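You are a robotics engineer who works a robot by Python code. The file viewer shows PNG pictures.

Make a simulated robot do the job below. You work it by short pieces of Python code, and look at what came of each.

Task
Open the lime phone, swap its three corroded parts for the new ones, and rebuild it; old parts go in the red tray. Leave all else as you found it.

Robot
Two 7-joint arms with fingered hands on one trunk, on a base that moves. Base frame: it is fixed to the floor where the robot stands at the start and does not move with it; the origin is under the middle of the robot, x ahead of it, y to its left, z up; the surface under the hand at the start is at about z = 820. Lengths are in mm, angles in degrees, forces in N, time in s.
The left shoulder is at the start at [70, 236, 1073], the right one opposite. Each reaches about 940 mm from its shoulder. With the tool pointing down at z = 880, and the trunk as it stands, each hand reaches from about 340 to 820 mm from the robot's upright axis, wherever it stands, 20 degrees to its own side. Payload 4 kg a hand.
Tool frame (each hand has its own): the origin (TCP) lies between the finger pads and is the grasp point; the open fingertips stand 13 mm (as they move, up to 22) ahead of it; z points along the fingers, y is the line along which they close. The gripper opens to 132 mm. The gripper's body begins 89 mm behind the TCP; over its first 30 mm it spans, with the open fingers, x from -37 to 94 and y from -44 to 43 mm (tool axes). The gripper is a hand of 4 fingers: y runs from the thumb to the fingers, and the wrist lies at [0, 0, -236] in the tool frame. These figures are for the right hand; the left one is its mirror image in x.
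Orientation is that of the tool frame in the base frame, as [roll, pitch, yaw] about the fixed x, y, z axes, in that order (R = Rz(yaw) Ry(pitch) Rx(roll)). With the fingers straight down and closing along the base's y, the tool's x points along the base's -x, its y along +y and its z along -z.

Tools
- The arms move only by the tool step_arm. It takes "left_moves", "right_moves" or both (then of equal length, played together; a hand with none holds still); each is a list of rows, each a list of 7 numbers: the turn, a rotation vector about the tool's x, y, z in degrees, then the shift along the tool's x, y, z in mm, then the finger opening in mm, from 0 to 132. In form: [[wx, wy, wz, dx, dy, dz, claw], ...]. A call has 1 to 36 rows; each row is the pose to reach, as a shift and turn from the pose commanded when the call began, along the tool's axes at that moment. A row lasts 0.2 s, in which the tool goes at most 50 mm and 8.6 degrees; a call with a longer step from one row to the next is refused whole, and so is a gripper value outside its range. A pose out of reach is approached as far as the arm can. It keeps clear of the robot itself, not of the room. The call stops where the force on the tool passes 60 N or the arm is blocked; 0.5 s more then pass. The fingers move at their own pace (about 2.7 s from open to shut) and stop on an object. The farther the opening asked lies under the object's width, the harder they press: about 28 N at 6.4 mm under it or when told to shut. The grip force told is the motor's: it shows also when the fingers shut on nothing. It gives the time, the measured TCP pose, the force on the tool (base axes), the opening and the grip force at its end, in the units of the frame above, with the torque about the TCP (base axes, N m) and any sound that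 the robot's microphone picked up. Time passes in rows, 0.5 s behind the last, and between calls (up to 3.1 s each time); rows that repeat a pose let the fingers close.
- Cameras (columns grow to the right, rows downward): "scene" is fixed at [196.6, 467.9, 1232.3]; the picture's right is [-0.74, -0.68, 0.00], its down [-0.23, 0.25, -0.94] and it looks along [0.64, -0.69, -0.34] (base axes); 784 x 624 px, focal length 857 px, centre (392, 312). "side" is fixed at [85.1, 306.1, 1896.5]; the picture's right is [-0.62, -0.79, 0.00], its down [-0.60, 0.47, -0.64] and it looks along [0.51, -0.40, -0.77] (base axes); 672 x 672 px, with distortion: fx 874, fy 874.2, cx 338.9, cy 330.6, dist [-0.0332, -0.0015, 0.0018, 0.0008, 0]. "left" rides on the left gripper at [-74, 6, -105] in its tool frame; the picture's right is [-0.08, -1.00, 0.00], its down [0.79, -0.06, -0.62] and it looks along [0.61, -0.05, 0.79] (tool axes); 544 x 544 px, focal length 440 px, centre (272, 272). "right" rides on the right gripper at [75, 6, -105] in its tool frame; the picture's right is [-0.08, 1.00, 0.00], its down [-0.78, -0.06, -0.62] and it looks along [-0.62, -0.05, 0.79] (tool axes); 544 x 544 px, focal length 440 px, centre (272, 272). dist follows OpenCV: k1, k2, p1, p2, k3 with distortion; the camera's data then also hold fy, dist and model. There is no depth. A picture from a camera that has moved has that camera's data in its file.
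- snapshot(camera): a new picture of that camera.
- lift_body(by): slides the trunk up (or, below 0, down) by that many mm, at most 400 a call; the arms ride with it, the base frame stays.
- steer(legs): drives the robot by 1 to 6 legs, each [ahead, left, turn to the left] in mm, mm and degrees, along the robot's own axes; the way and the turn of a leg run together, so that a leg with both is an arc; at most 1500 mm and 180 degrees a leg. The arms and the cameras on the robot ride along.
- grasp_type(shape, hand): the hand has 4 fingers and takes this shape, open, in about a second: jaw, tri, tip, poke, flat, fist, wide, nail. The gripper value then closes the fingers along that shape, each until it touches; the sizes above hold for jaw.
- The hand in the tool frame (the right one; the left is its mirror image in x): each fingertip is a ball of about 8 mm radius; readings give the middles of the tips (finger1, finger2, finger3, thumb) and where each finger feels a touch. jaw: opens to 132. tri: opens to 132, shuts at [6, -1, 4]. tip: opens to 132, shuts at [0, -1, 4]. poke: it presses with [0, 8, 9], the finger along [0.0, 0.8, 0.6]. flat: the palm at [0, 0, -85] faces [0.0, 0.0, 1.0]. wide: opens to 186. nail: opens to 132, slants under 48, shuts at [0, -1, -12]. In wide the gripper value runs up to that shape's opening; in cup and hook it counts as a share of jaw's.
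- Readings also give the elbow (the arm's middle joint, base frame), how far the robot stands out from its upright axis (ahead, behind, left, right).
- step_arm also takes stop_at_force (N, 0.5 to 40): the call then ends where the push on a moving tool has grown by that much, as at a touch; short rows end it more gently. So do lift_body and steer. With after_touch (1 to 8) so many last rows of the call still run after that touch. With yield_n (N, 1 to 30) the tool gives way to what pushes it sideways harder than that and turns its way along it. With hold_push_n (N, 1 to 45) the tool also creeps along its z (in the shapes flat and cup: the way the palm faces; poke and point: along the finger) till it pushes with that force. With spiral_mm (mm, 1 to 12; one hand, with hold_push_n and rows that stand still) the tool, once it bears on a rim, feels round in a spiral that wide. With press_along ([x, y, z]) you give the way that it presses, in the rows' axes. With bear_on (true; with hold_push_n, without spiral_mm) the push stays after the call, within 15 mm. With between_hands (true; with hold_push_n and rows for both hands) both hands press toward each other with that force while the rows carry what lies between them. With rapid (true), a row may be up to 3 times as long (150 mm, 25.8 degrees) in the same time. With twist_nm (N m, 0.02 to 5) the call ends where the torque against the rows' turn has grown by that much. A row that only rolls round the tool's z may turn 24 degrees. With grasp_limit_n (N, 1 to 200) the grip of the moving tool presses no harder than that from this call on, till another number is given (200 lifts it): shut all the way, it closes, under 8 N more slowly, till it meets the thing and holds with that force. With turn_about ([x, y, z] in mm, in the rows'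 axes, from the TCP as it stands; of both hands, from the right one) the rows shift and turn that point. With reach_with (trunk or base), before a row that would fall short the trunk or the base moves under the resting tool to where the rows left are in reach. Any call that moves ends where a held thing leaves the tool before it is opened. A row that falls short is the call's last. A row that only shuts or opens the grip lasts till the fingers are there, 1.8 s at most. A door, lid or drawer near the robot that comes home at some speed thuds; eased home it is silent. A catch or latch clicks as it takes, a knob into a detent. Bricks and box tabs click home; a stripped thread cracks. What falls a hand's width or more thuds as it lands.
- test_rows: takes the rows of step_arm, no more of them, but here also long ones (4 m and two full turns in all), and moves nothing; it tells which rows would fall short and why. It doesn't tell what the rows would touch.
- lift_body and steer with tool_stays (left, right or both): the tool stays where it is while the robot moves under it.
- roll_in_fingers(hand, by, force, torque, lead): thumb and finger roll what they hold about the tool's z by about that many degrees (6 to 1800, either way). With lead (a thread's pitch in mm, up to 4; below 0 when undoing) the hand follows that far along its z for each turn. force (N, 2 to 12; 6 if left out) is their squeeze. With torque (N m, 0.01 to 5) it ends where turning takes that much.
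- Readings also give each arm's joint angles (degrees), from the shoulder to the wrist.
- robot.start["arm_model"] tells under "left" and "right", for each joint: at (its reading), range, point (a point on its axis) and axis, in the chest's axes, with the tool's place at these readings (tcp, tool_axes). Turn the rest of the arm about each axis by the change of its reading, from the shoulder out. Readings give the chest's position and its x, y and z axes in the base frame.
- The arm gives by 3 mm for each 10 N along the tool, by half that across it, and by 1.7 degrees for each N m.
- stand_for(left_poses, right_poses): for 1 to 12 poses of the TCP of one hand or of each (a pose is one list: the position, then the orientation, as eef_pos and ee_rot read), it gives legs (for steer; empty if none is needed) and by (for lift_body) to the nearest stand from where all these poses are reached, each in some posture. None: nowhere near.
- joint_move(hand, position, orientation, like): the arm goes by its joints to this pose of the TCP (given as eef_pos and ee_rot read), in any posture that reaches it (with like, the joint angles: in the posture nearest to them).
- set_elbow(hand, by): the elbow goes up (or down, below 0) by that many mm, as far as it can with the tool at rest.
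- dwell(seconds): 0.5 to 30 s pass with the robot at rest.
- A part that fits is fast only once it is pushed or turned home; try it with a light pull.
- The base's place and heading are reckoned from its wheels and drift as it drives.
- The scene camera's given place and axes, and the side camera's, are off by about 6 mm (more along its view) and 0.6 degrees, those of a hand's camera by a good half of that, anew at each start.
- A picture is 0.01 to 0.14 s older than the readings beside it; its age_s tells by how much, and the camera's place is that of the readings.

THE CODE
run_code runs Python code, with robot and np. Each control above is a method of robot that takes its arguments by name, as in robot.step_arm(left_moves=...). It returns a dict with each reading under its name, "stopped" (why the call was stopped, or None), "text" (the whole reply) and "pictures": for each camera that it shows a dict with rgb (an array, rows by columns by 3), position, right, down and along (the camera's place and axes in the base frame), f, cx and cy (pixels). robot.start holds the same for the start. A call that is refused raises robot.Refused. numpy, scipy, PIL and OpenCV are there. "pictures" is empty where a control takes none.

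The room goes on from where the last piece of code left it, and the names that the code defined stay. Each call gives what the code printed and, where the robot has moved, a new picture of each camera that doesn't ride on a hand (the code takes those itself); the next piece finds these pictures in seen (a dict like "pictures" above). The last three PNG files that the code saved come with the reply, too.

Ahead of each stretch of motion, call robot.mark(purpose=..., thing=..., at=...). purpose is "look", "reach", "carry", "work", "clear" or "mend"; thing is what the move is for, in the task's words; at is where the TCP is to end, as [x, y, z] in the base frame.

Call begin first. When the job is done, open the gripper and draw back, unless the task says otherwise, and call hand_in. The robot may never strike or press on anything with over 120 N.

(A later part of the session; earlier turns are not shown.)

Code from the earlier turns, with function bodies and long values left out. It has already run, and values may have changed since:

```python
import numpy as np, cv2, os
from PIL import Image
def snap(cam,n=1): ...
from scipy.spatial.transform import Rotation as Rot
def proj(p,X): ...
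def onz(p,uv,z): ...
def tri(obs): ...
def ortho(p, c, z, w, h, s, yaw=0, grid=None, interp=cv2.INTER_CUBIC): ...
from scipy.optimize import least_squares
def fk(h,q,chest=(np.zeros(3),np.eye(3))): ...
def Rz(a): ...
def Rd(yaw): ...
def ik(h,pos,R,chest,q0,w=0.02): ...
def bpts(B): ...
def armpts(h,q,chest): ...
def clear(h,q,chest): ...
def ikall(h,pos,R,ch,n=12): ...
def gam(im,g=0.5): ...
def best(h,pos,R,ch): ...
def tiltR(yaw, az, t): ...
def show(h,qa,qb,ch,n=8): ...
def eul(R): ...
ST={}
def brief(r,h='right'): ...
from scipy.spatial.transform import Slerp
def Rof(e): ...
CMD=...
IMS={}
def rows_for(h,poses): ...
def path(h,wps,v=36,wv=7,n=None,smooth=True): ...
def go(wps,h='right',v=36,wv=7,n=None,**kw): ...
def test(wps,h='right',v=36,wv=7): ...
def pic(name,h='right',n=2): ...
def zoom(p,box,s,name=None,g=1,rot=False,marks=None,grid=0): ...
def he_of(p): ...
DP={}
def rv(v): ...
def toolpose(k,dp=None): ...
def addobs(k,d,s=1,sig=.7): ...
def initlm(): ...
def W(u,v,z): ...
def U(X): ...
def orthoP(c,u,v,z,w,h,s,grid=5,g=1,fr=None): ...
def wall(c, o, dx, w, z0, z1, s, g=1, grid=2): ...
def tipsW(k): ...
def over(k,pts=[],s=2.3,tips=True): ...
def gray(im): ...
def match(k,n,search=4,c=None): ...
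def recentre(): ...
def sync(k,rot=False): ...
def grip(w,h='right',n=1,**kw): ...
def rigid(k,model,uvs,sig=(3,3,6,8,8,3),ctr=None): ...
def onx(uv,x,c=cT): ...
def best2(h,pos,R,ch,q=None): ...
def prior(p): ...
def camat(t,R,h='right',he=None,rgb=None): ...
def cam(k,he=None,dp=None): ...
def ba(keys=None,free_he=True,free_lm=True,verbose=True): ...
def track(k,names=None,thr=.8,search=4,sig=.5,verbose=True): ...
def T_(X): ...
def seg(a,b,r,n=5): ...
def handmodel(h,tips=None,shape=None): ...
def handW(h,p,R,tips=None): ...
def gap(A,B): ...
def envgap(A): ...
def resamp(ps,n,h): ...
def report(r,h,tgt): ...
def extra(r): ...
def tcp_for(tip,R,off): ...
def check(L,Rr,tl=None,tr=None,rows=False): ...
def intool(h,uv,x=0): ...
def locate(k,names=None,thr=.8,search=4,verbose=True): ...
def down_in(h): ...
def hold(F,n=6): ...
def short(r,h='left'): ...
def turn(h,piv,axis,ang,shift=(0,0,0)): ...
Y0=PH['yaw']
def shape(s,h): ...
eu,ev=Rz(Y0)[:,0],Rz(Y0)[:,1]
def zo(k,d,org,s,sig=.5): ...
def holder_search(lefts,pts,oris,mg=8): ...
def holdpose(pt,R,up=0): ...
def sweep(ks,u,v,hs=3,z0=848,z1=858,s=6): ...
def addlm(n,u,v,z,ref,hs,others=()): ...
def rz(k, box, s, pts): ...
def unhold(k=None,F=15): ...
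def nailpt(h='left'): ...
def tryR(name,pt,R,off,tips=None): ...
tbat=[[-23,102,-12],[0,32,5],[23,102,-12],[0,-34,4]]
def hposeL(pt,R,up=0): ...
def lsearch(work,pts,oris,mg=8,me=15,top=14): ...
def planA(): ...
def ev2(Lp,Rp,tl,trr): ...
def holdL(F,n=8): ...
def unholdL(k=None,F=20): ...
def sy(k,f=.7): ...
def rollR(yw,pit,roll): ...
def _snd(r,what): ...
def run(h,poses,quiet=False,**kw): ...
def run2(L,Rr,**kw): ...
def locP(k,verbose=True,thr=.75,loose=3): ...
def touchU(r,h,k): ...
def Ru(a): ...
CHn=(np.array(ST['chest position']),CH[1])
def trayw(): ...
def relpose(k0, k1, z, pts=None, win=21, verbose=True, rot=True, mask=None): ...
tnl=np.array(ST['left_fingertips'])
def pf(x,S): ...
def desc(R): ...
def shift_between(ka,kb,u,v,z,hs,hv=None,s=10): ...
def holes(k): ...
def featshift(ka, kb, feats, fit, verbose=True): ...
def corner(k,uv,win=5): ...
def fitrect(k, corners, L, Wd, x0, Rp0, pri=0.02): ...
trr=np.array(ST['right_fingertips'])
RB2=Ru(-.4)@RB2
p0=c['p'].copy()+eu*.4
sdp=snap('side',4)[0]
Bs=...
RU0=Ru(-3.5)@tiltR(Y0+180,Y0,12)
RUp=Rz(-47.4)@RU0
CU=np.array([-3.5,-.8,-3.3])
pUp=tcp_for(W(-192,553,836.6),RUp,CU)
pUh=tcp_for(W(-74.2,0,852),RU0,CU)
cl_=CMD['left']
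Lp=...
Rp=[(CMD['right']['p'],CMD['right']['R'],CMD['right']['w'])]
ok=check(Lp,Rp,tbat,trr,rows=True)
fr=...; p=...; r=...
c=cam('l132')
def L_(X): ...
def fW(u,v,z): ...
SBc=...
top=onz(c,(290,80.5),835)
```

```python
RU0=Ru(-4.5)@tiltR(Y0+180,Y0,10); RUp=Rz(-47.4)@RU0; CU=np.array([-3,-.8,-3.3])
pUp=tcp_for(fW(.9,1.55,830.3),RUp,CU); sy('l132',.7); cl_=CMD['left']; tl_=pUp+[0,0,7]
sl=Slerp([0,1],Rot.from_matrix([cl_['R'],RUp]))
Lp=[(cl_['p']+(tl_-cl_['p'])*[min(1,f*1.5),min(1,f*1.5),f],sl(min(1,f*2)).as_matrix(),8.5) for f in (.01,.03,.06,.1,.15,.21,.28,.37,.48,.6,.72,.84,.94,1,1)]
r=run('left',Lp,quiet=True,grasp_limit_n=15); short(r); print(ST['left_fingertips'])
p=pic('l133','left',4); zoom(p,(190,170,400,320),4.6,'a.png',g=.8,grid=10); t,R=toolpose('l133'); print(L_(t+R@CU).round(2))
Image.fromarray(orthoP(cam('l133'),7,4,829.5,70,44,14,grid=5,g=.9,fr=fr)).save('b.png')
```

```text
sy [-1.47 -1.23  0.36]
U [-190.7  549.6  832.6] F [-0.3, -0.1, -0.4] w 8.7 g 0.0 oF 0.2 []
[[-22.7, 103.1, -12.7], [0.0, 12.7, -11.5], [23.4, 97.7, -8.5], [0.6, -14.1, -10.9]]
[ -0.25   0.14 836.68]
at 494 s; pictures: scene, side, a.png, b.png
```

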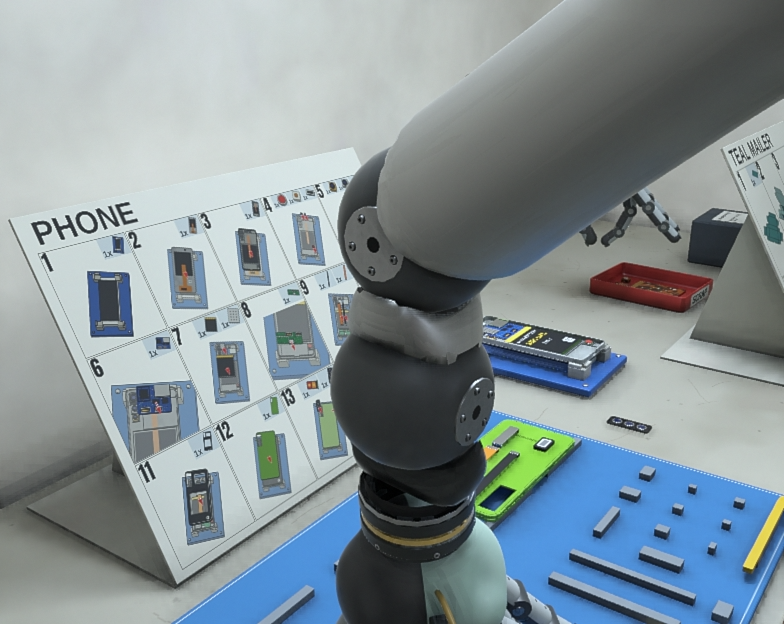

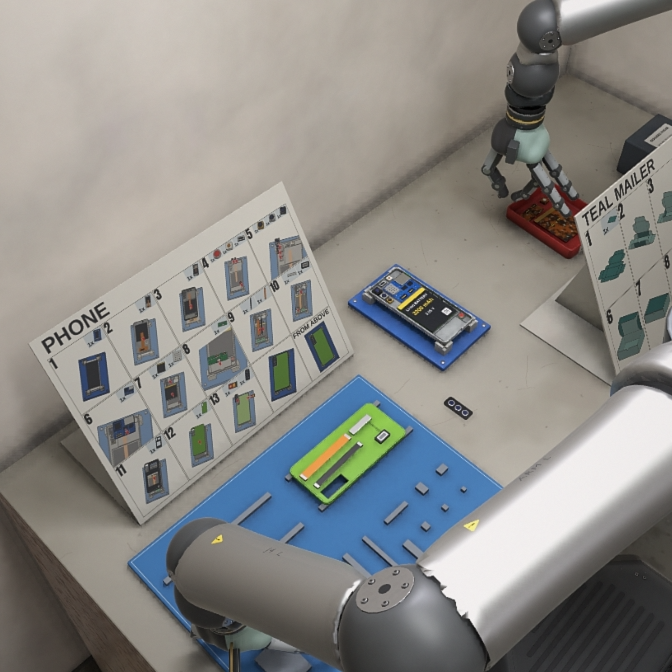

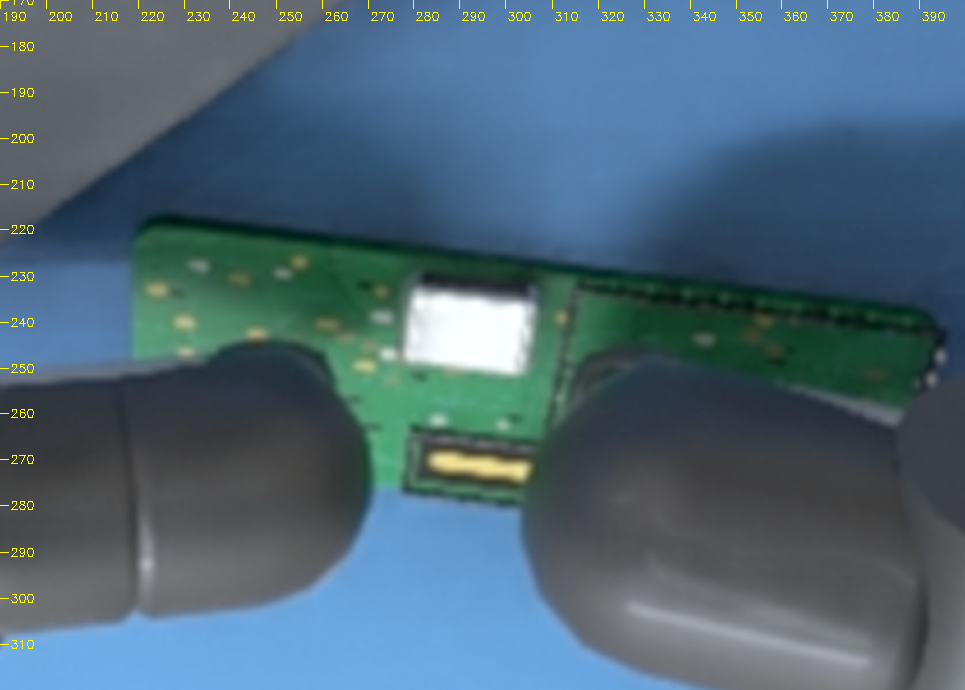

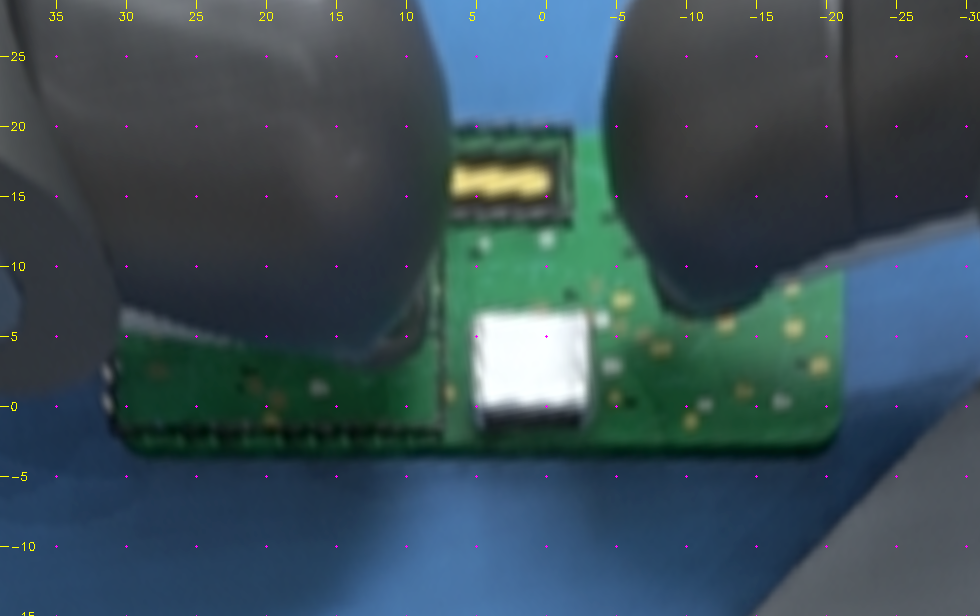

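```python
c=CMD['left']; t1=c['p']+Rz(fr['yaw'])@np.array([.9,.5,-3])
r=run('left',[(c['p']+(t1-c['p'])*f,RUp,5.6) for f in (.3,.7,1,1,1)],quiet=True,stop_at_force=1.5); short(r)
p=pic('l134','left',4); zoom(p,(230,200,350,290),8,'a.png',g=.8,grid=10); t,R=toolpose('l134'); print(L_(t+R@CU).round(2))
Image.fromarray(orthoP(cam('l134'),7,4,830,70,44,14,grid=5,g=.9,fr=fr)).save('b.png')
```

```text
U [-190.1  548.4  831.2] F [0.0, 0.4, 0.7] w 4.7 g 0.1 oF 0.5 ['left_mean force: [-0.29, -0.1, 1.04]', 'left_touch: [-, -, -, [-5.9, -5.6, -3.5]]']
[  0.9    0.61 834.28]
at 495 s; pictures: scene, side, a.png, b.png
```

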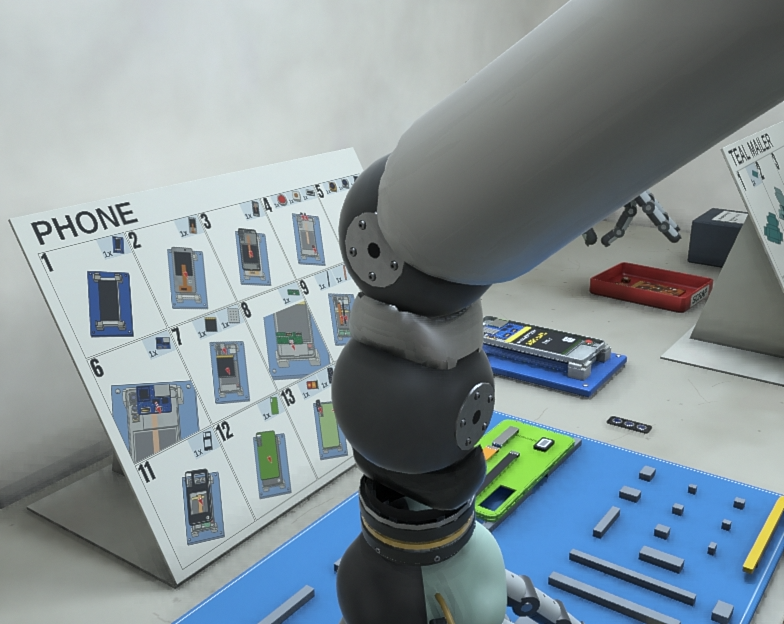

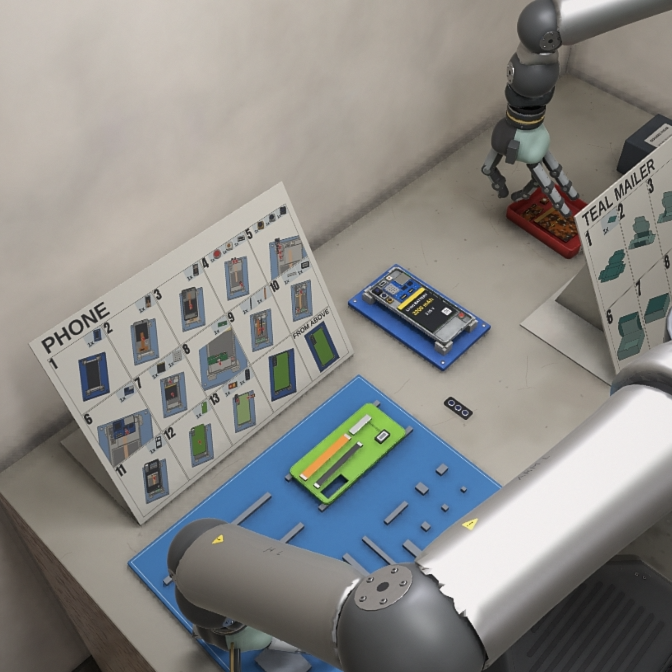

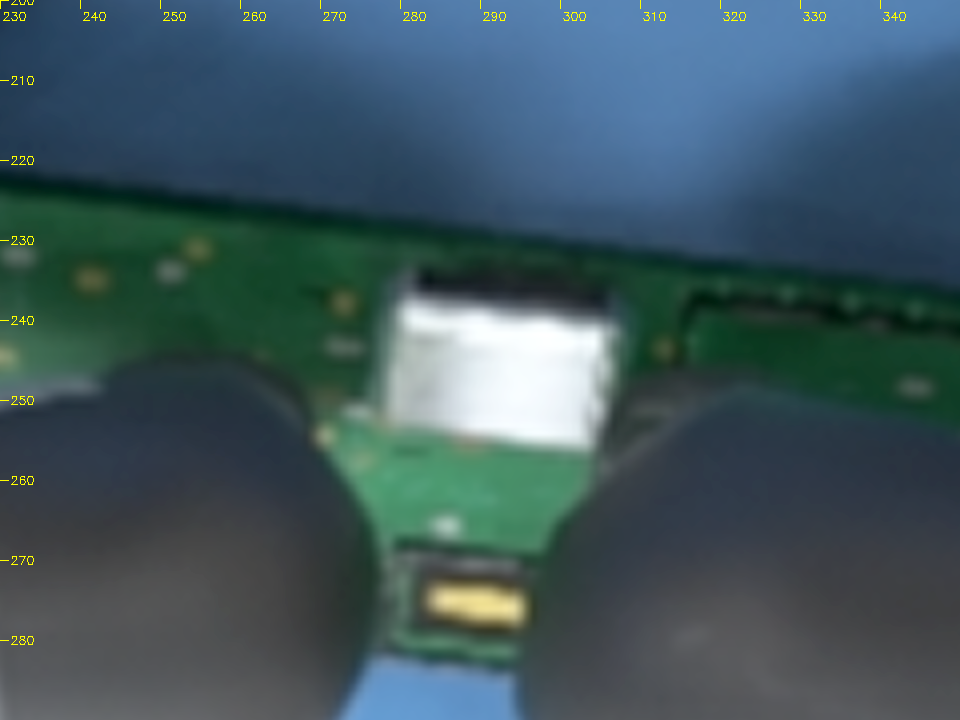

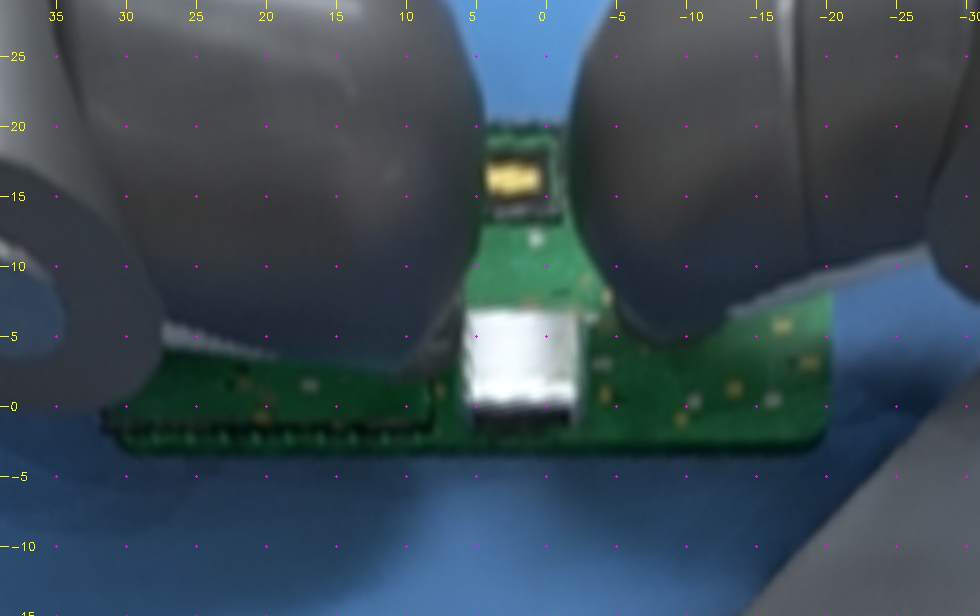

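```python
c=CMD['left']; t1=c['p']+Rz(fr['yaw'])@np.array([0,1.3,.5])
r=run('left',[(c['p']+[0,0,.8],RUp,5.6),(t1,RUp,5.6),(t1,RUp,5.6)]+[(t1+[0,0,-d],RUp,5.6) for d in np.arange(.8,4.5,.6)],quiet=True,stop_at_force=2); short(r)
p=pic('l135','left',4); zoom(p,(230,200,350,290),8,'a.png',g=.8,grid=10); t,R=toolpose('l135'); print(L_(t+R@CU).round(2))
```

```text
L t 497.4 U [-188.9  550.2  827.8] err [-2.1 -0.8  0.1] [ 0.1 -0.2  0.3] F [-0.4, 0.7, 1.3] M [0.0, -0.01, 0.02] w 4.9 g 0.0 q [77, 84, -116, 88, -46, 9, -42] clr 209
   >> left_touch: [-, -, -, [-5.5, -6.9, -4.3]]
   >> stopped in row 8 (left hand): the force on the tool changed by as much as was asked; the commanded pose now lies on the row's line, as far along as the tool got
U [-188.9  550.2  827.8] F [-0.4, 0.7, 1.3] w 4.9 g 0.0 oF 0.3 ['left_touch: [-, -, -, [-5.5, -6.9, -4.3]]', "stopped in row 8 (left hand): the force on the tool changed by as much as was asked; the commanded pose now lies on the row's line, as far along as the tool got"]
[  0.5    1.43 831.45]
at 497 s; pictures: scene, side, a.png
```

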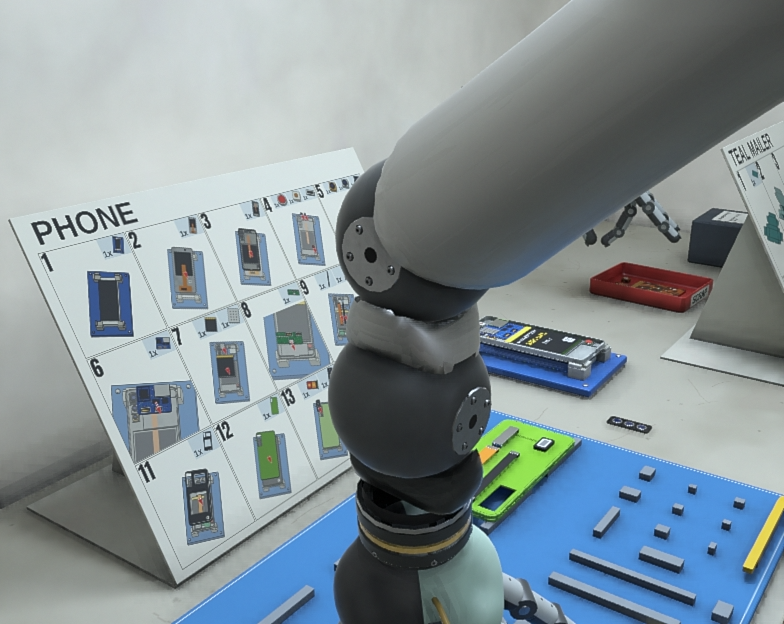

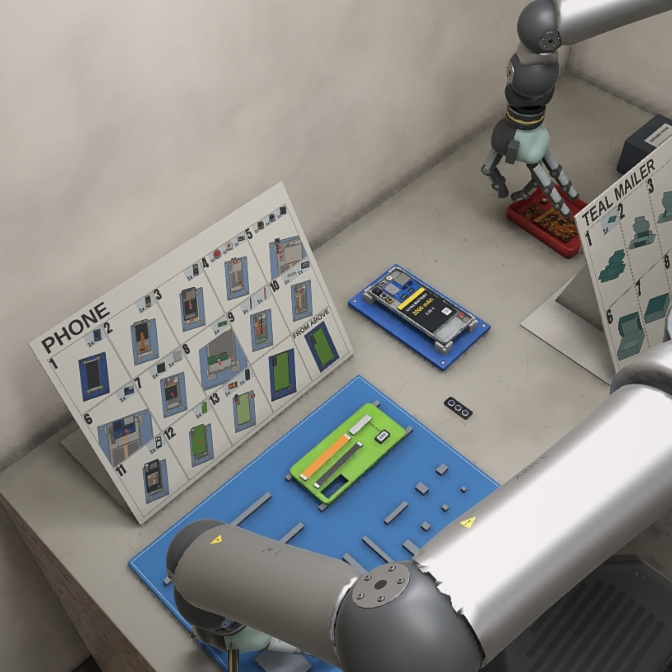

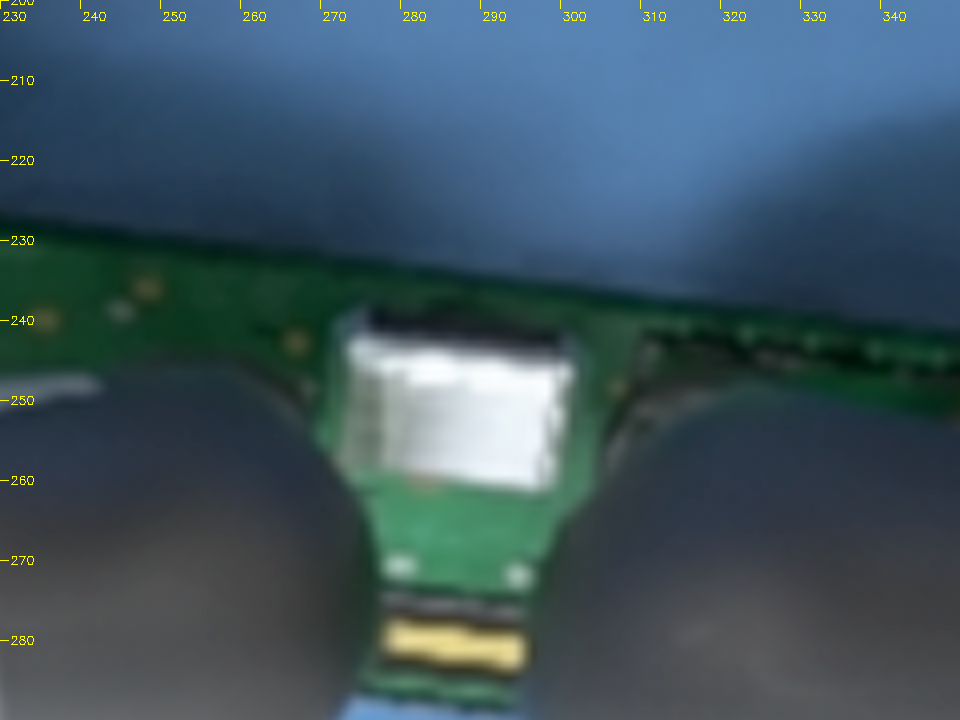

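```python
c=CMD['left']; p0=c['p'].copy()
r=run('left',[(p0,RUp,0)]*5,quiet=True,hold_push_n=2,press_along=down_in('left'),grasp_limit_n=3); short(r); print(ST['left_fingertips'])
p=pic('l136','left',4); t,R=toolpose('l136'); print(L_(t+R@CU).round(2))
if 1.5<r['left_width']<5:
    robot.mark(purpose='carry',thing='new sub-board',at=[float(x) for x in pUh]); p0=CMD['left']['p'].copy()
    r=run('left',[(p0+[0,0,d],RUp,0) for d in (1,2.5,5,9,14)],quiet=True); short(r)
    p=pic('l137','left',4)
    Image.fromarray(np.vstack([zoom(IMS[k],(195,200,405,300),4.6,g=.8,grid=10) for k in ('l136','l137')])).save('a.png')
else: zoom(p,(230,200,350,290),8,'a.png',g=.8,grid=10)
```

```text
U [-188.6  549.8  827.7] F [-1.7, 0.2, 1.7] w 2.3 g 3.3 oF 0.3 ['left_mean force: [-1.08, 0.26, 1.94]', 'left_touch: [[-23.0, 91.9, 2.9], [-2.8, 4.5, -2.4], -, [-4.1, -4.8, -4.0]]']
[[-22.9, 92.1, -3.8], [0.3, 10.5, -9.2], [23.1, 91.0, -3.5], [0.0, -10.7, -13.0]]
[  1.03   1.37 831.34]
U [-188.4  551.4  841.4] F [0.1, 1.4, -0.1] w 2.1 g 3.3 oF 0.3 ['left_touch: [-, [-2.7, 3.5, -2.7], -, [-2.3, -5.5, -2.1]]']
at 500 s; pictures: scene, side, a.png
```

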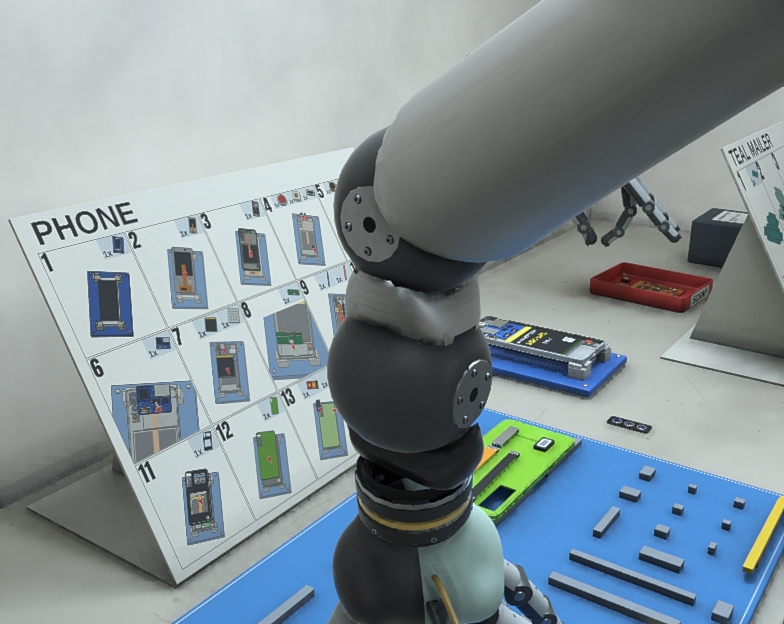

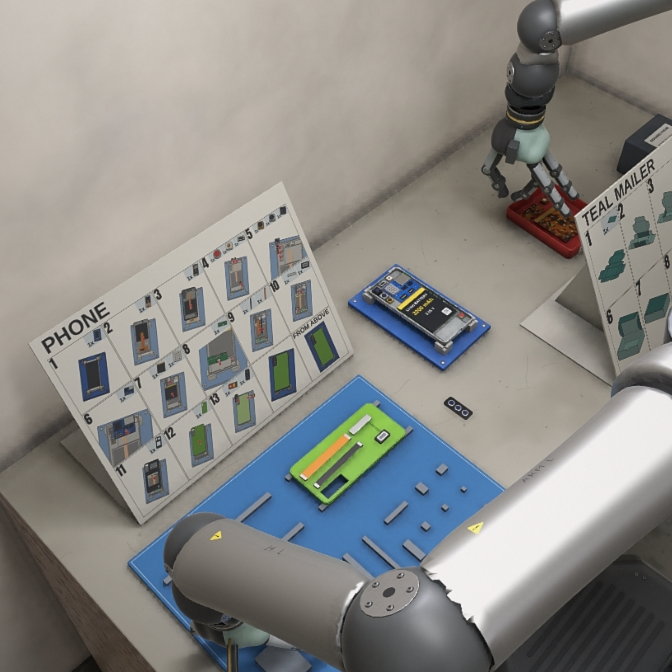

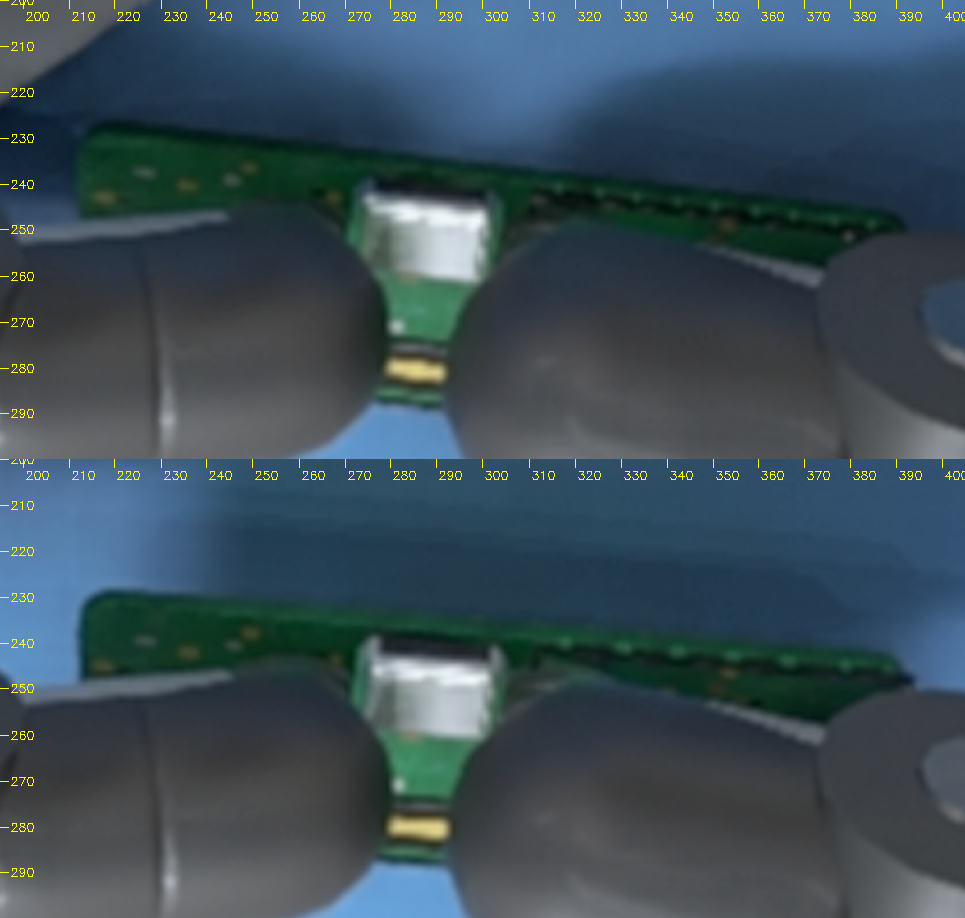

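```python
c6=cam('l136'); t6,R6=toolpose('l136')
Image.fromarray(orthoP(c6,7,5,830.7,64,34,16,grid=5,g=.6,fr=fr)).save('a.png')
RU1=Ru(-1.8)@tiltR(Y0+180,Y0,10); tsl=np.array(ST['left_fingertips'])
pUh=tcp_for(W(-74.0,0,852.6),RU1,CU); cl_=CMD['left']
Lp=path('left',[(cl_['p']+[0,0,25],RUp,0),(W(-170,430,895),Rz(-38)@RU1,0),(W(-105,70,900),RU1,0),(pUh+[0,0,32]-eu*6,RU1,0),(pUh+[0,0,14],RU1,0)],v=34,wv=5)
ok=check(Lp,Rp,tsl,trr,rows=True); ev2(Lp,Rp,tsl,trr)
if ok:
    r=run('left',Lp,quiet=True); short(r)
    p=pic('l138','left',5); zoom(p,(90,60,470,400),2.6,'b.png',g=.7,grid=20); locate('l138',thr=.75)
```

```text
rows 21 hand gap min 156 end 158 env L 79 R 140
['every row is in reach']
n 21 gap [713, 701, 666, 632, 597, 562, 528, 494, 460, 427, 394, 361, 330, 299, 268, 237, 207, 181, 157, 156, 158]
 env 79 arm 175 clrL 74 clrR 154
U [-66.4   0.3 864.3] F [0.1, 0.4, -0.6] w 2.1 g 3.2 oF -0.4 ['left_touch: [-, [-2.0, 4.0, -2.5], -, [-3.3, -4.7, -2.6]]']
l138 S1(-1.0,-0.8)0.91 S2(-1.2,-0.0)0.90 D2(-2.6,0.3)0.82 D3(-3.4,-0.6)0.94 D4(-2.7,-0.2)0.87 CH2(-3.5,-1.1)0.83 c3(-3.9,-1.6)0.76
l138 [0.15 0.91 1.75 0.01 0.05 0.05] n 10 rms px 1.09 [('S1', 2.7)]
  tool U [-68.     0.96 865.98] rot err [-0.17  0.02  0.28]
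at 506 s; pictures: scene, side, a.png, b.png
```

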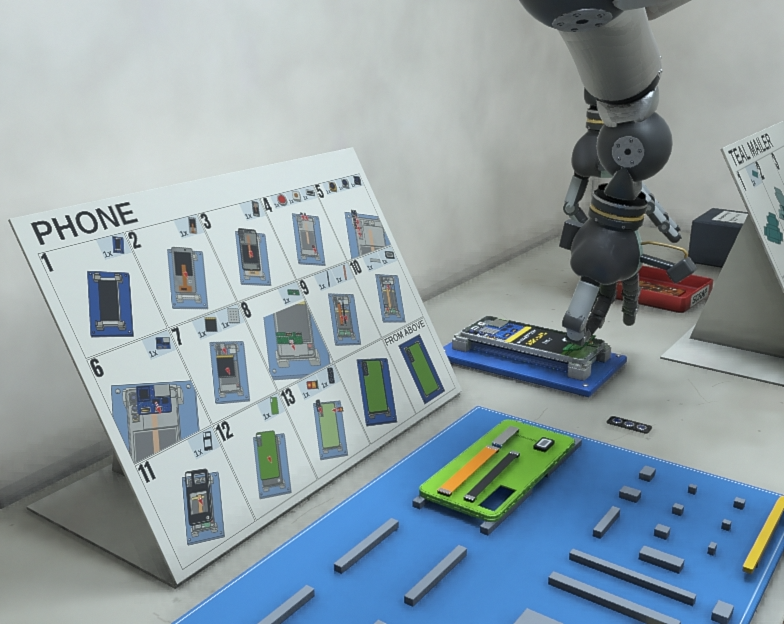

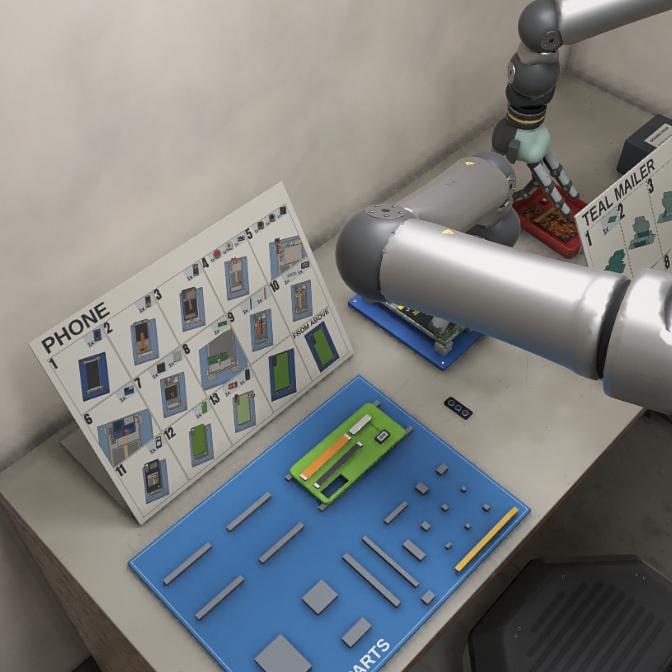

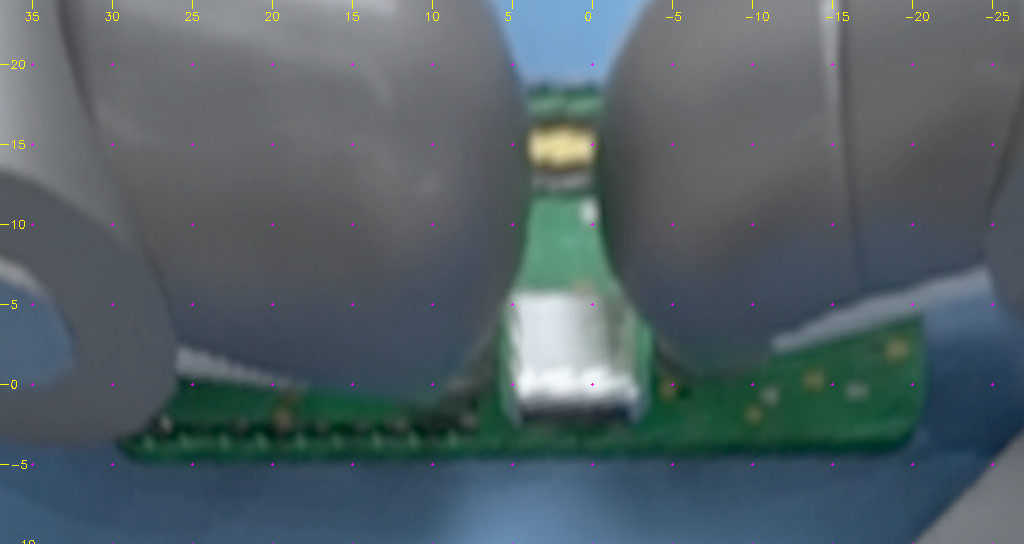

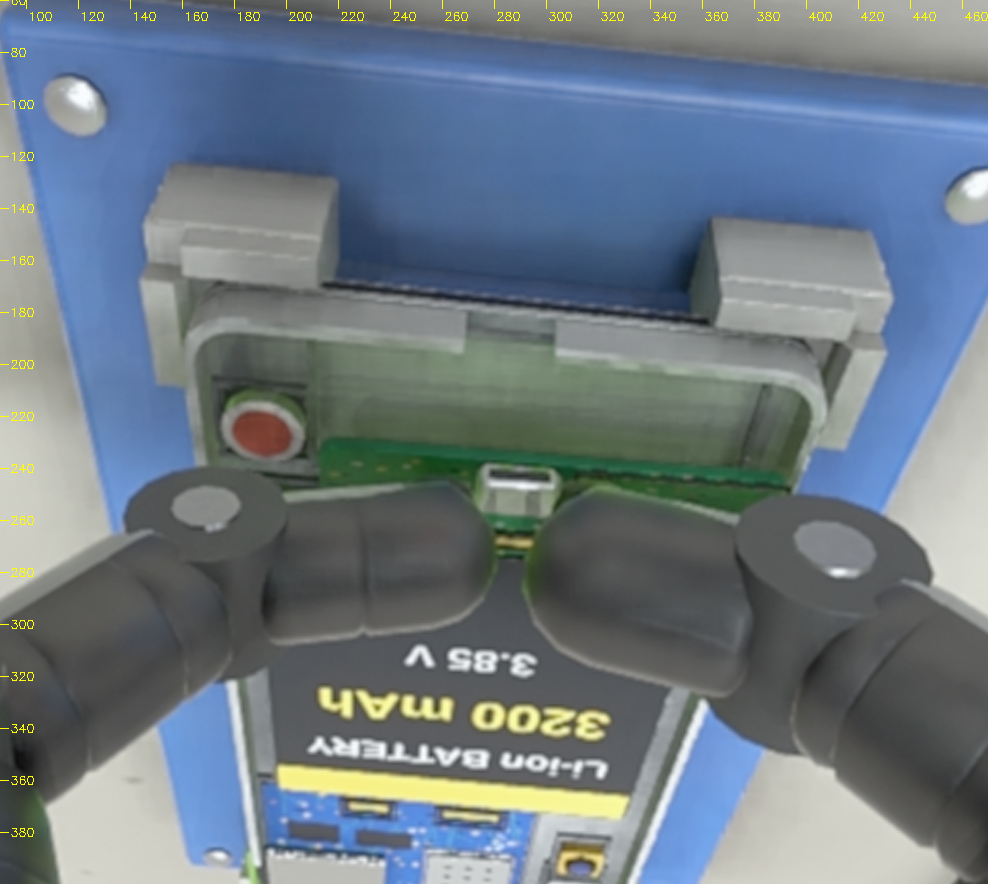

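```python
t,R=locP('l138',thr=.65); c=cam('l138')
PU=R6.T@(fW(1.3,1.1,831.6)-t6); print('pinch in tool',PU,'now at',U(t+R@PU).round(2))
Image.fromarray(orthoP(c,-68,0,851.2,84,36,12,grid=5,g=.7)).save('a.png')
Image.fromarray(orthoP(c,-72,0,855.4,84,30,12,grid=5,g=.7)).save('b.png')
zoom(IMS['l138'],(195,200,405,300),4.6,'c.png',g=.7,grid=10)
```

```text
l138 FC(-0.2,-0.4)0.90 CHP(-0.7,-0.4)0.82 CH2(0.0,-0.4)0.85 c2(-0.4,-0.1)0.76 c3(-0.4,-0.1)0.76
l138 [ 1.51  1.34  0.97  0.11 -0.04  0.08] n 5 rms px 0.24 []
  tool U [-66.59   1.17 865.2 ] rot err [-0.06 -0.07  0.31]
pinch in tool [-2.69 -0.51 -3.49] now at [-69.85   1.76 868.15]
at 506 s; pictures: a.png, b.png, c.png
```

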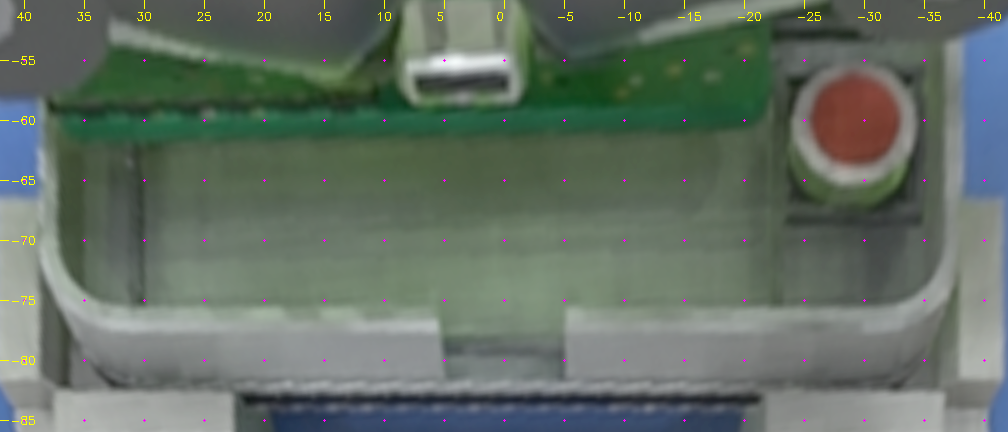

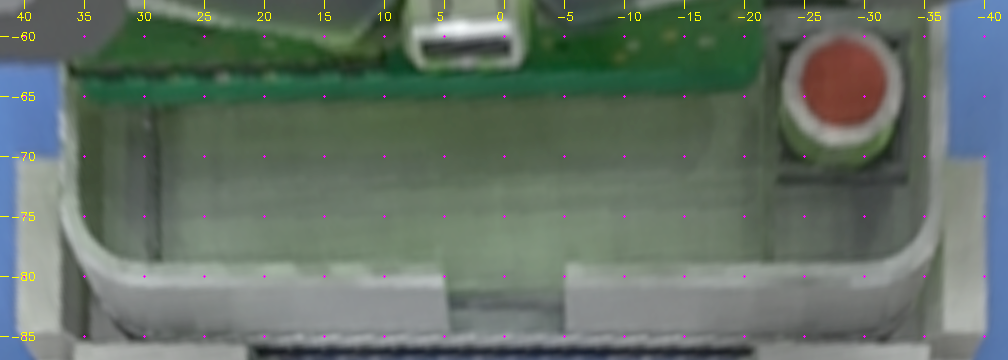

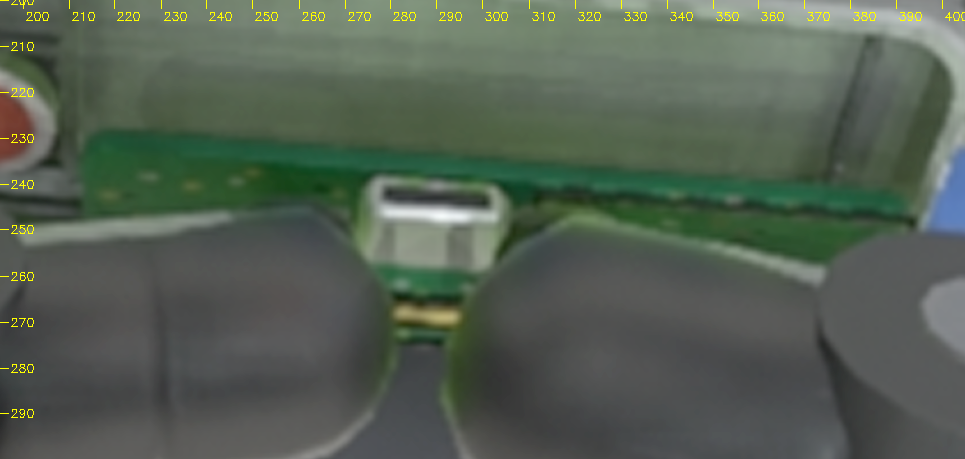

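```python
RU2=Ru(.4)@Rz(-.9)@RU1
c=CMD['left']; pin=c['p']+c['R']@PU
t1=pin+Rz(Y0)@np.array([-2.8,-1.95,-10.5])-RU2@PU
r=run('left',path('left',[(t1+[0,0,5],RU2,0),(t1,RU2,0)],n=6)+[(t1,RU2,0)],quiet=True,stop_at_force=1.5); short(r)
p=pic('l139','left',5); t,R=locP('l139',thr=.65); print('pinch',U(t+R@PU).round(2)); c=cam('l139')
Image.fromarray(orthoP(c,-68,0,851.2,84,36,12,grid=5,g=.7)).save('a.png'); zoom(p,(170,190,420,300),4,'c.png',g=.7,grid=10)
```

```text
U [-69.4  -0.  852.5] F [-0.8, 0.1, -0.6] w 2.2 g 3.3 oF -0.3 ['left_touch: [-, [-1.6, 4.4, -2.6], -, [-2.6, -5.1, -3.3]]']
l139 FC(-2.9,-0.7)0.86 CHP(-3.3,-0.6)0.81 CH2(-2.4,-0.5)0.83 c2(-3.3,-0.8)0.73 c3(-3.4,-0.8)0.72
l139 [1.5  0.77 0.69 0.2  0.06 0.04] n 5 rms px 0.28 []
  tool U [-69.4   -0.66 854.09] rot err [0.24 0.02 0.21]
pinch [-72.65  -0.05 857.04]
at 507 s; pictures: scene, side, a.png, c.png
```

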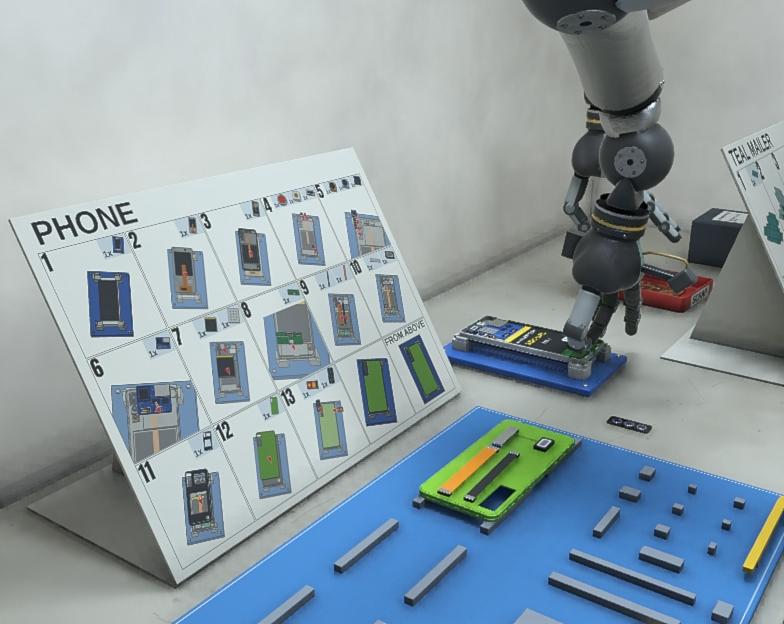

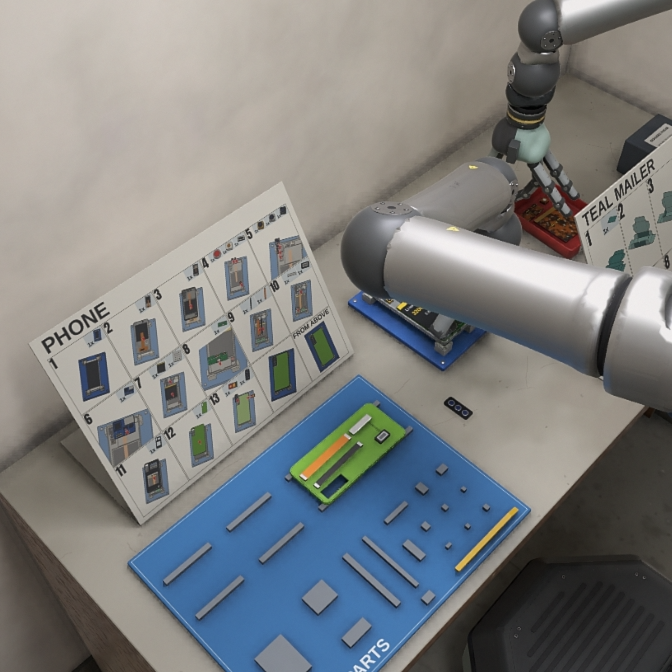

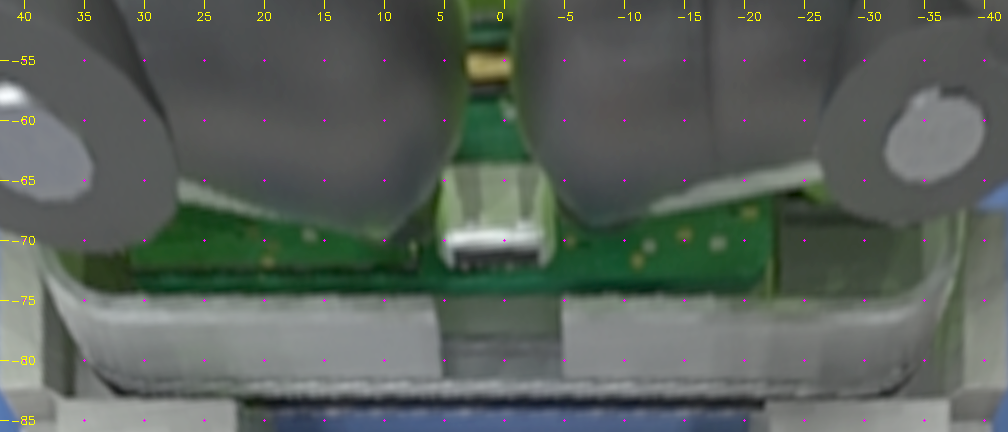

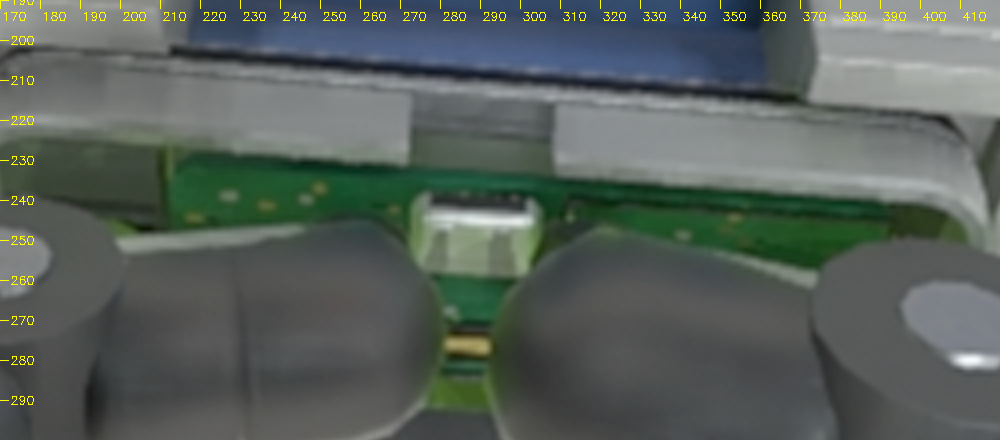

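```python
def subpix(k,uv,r=2):
    g=cv2.GaussianBlur(IMS[k]['rgb'][...,0].astype(np.float32),(0,0),1.0); x,y=int(round(uv[0])),int(round(uv[1])); w=g[y-r:y+r+1,x-r:x+r+1]; w=np.clip(w-np.percentile(w,40),0,None)**2
    ys,xs=np.mgrid[y-r:y+r+1,x-r:x+r+1]; return np.array([(w*xs).sum(),(w*ys).sum()])/w.sum()
dots={'A':(-16.5,-.4),'B':(-13.9,.3),'C':(-11.1,-.7),'D':(-10.1,-1.8),'E':(-19,2.2),'F':(19.3,-1.9),'G':(.2,10.8)}
# board frame = phone frame at home: near edge u=-77.7, right edge v=-22, top 851.4
Rb=Rz(fr['yaw']+.62); ob=fW(-3.45,-20.7,830.7)
def toB(X): return Rb.T@(X-ob)+[-77.7,-22,851.4]
BD={}
for n,(v,u) in dots.items():
    BD[n]=toB(onz(c6,subpix('l136',proj(c6,fW(u,v,830.7))),830.7))
BD['bar']=toB(onz(c6,(285.5,280.5),831.9)); BD['pin']=toB(fW(1.3,1.1,831.6)); print({n:v.round(1) for n,v in BD.items()})
def fitboard(k,px,bar):
    c=cam(k); t,R=toolpose(k); pin=t+R@PU
    def X(x,P): return W(*(Rot.from_rotvec(np.radians(x[3:])).as_matrix()@(P-BD['pin'])+x[:3]))
    ob_={n:subpix(k,uv) for n,uv in px.items()}
    def f(x): return np.r_[np.concatenate([proj(c,X(x,BD[n]))-uv for n,uv in ob_.items()]),(proj(c,X(x,BD['bar']))[1]-bar)*2,(W(*x[:3])-pin)*.7]
    s=least_squares(f,np.r_[U(pin),0,0,0]); print(k,'pin',s.x[:3].round(2),'home',BD['pin'].round(2),'rot',s.x[3:].round(1),'res',np.abs(s.fun).max().round(2))
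    for nm,P in [('near-right',(-77.7,-22,850.4)),('near-left',(-77.7,30,850.4)),('far-right',(-55.8,-22,850.4)),('far-left',(-55.8,30,850.4))]: print('  ',nm,U(X(s.x,np.array(P))).round(2))
    return s.x
fitboard('l139',{'A':(227,239),'B':(236.7,241.5),'C':(246.5,240),'D':(250,237),'E':(218.5,244.5),'F':(353.5,244.3),'G':(282.5,268)},276.5)
fitboard('l138',{'A':(227.5,238),'B':(237,240),'C':(246.5,239.3),'D':(250,237.3),'E':(218.5,242.5),'F':(354,244.3),'G':(282.5,262)},268.5)
```

```text
{'A': array([-74.8, -18. , 851.4]), 'B': array([-74.1, -15.4, 851.4]), 'C': array([-75.1, -12.6, 851.4]), 'D': array([-76.1, -11.7, 851.4]), 'E': array([-72.2, -20.6, 851.4]), 'F': array([-76. ,  17.8, 851.4]), 'G': array([-63.6,  -1.4, 851.4]), 'bar': array([-60.6,   0.4, 852.6]), 'pin': array([-72.7,  -0.3, 852.3])}
l139 pin [-72.68   0.34 856.34] home [-72.71  -0.25 852.3 ] rot [-1.3  4.  -1. ] res 0.49
   near-right [-78.16 -21.35 855.3 ]
   near-left [-77.25  30.63 854.08]
   far-right [-56.32 -21.76 853.78]
   far-left [-55.41  30.21 852.55]
l138 pin [-70.36   2.15 867.2 ] home [-72.71  -0.25 852.3 ] rot [-3.  15.  -0.3] res 0.8
   near-right [-75.65 -19.6  867.79]
   near-left [-75.7   32.33 865.06]
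   far-right [-54.49 -19.87 862.14]
   far-left [-54.55  32.05 859.41]
at 507 s; pictures: none, as the robot has not moved
```

```python
FN={'n1':(-81,5,855.4,2.5,2.5),'n2':(-81,-5,855.4,2.5,2.5),'cL':(-77,33,855.4,5,4.5),'cR':(-77,-33,855.4,5,4.5),'S1':(-93.1,52.1,833.1,6,6),'S2':(-93.2,-52.6,833,6,6),'c3':(41.3,26,855.5,5,5),'KB':(31.2,-14.9,852.5,4,6),'KO':(31.2,4,852.5,4,7),'txt':(-4,0,854.1,7,10),'fc':(74.5,-9.5,853.5,6,6)}
featshift('l138','l139',FN,['n1','n2','cL','cR','S2','c3','KB','KO','txt'])
t,R=toolpose('l139'); print(U(t).round(2),DP['l139'].round(2),U(toolpose('l138')[0]).round(2))
fitboard('l139',{'A':(227,239),'B':(236.7,241.5),'C':(246.5,240),'D':(250,237),'E':(218.5,244.5),'F':(353.5,244.3),'G':(282.5,268)},276.5)
zoom(IMS['l139'],(255,215,325,305),10,'c.png',g=.6,grid=10)
sc_=snap('scene',6)[0]; zoom(sc_,(540,310,640,390),10,'a.png',g=.7,grid=10)
```

```text
n1 * [ 0.14 -0.12  0.78]
  n2 * [-0.05  0.11  0.78]
  cL * [-0.22 -0.86  0.63]
  cR * [0.08 0.11 0.62]
  S1  [-0.2  -1.    0.98]
  S2 * [-0.07  0.    0.98]
  c3 * [-0.33 -0.16  0.87]
  KB * [0.13 0.13 0.88]
  KO * [0.1  0.02 0.91]
  txt * [0.07 0.06 0.97]
  fc  [0.49 0.18 0.95]
[-68.1   -0.69 852.8 ] [ 2.79  0.94 -0.6   0.29 -0.35  0.11] [-66.59   1.17 865.2 ]
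l139 pin [-71.39   0.3  855.03] home [-72.71  -0.25 852.3 ] rot [-1.3  3.6 -1. ] res 0.49
   near-right [-76.84 -21.39 853.94]
   near-left [-75.99  30.59 852.75]
   far-right [-54.99 -21.78 852.58]
   far-left [-54.13  30.2  851.39]
at 507 s; pictures: c.png, a.png
```

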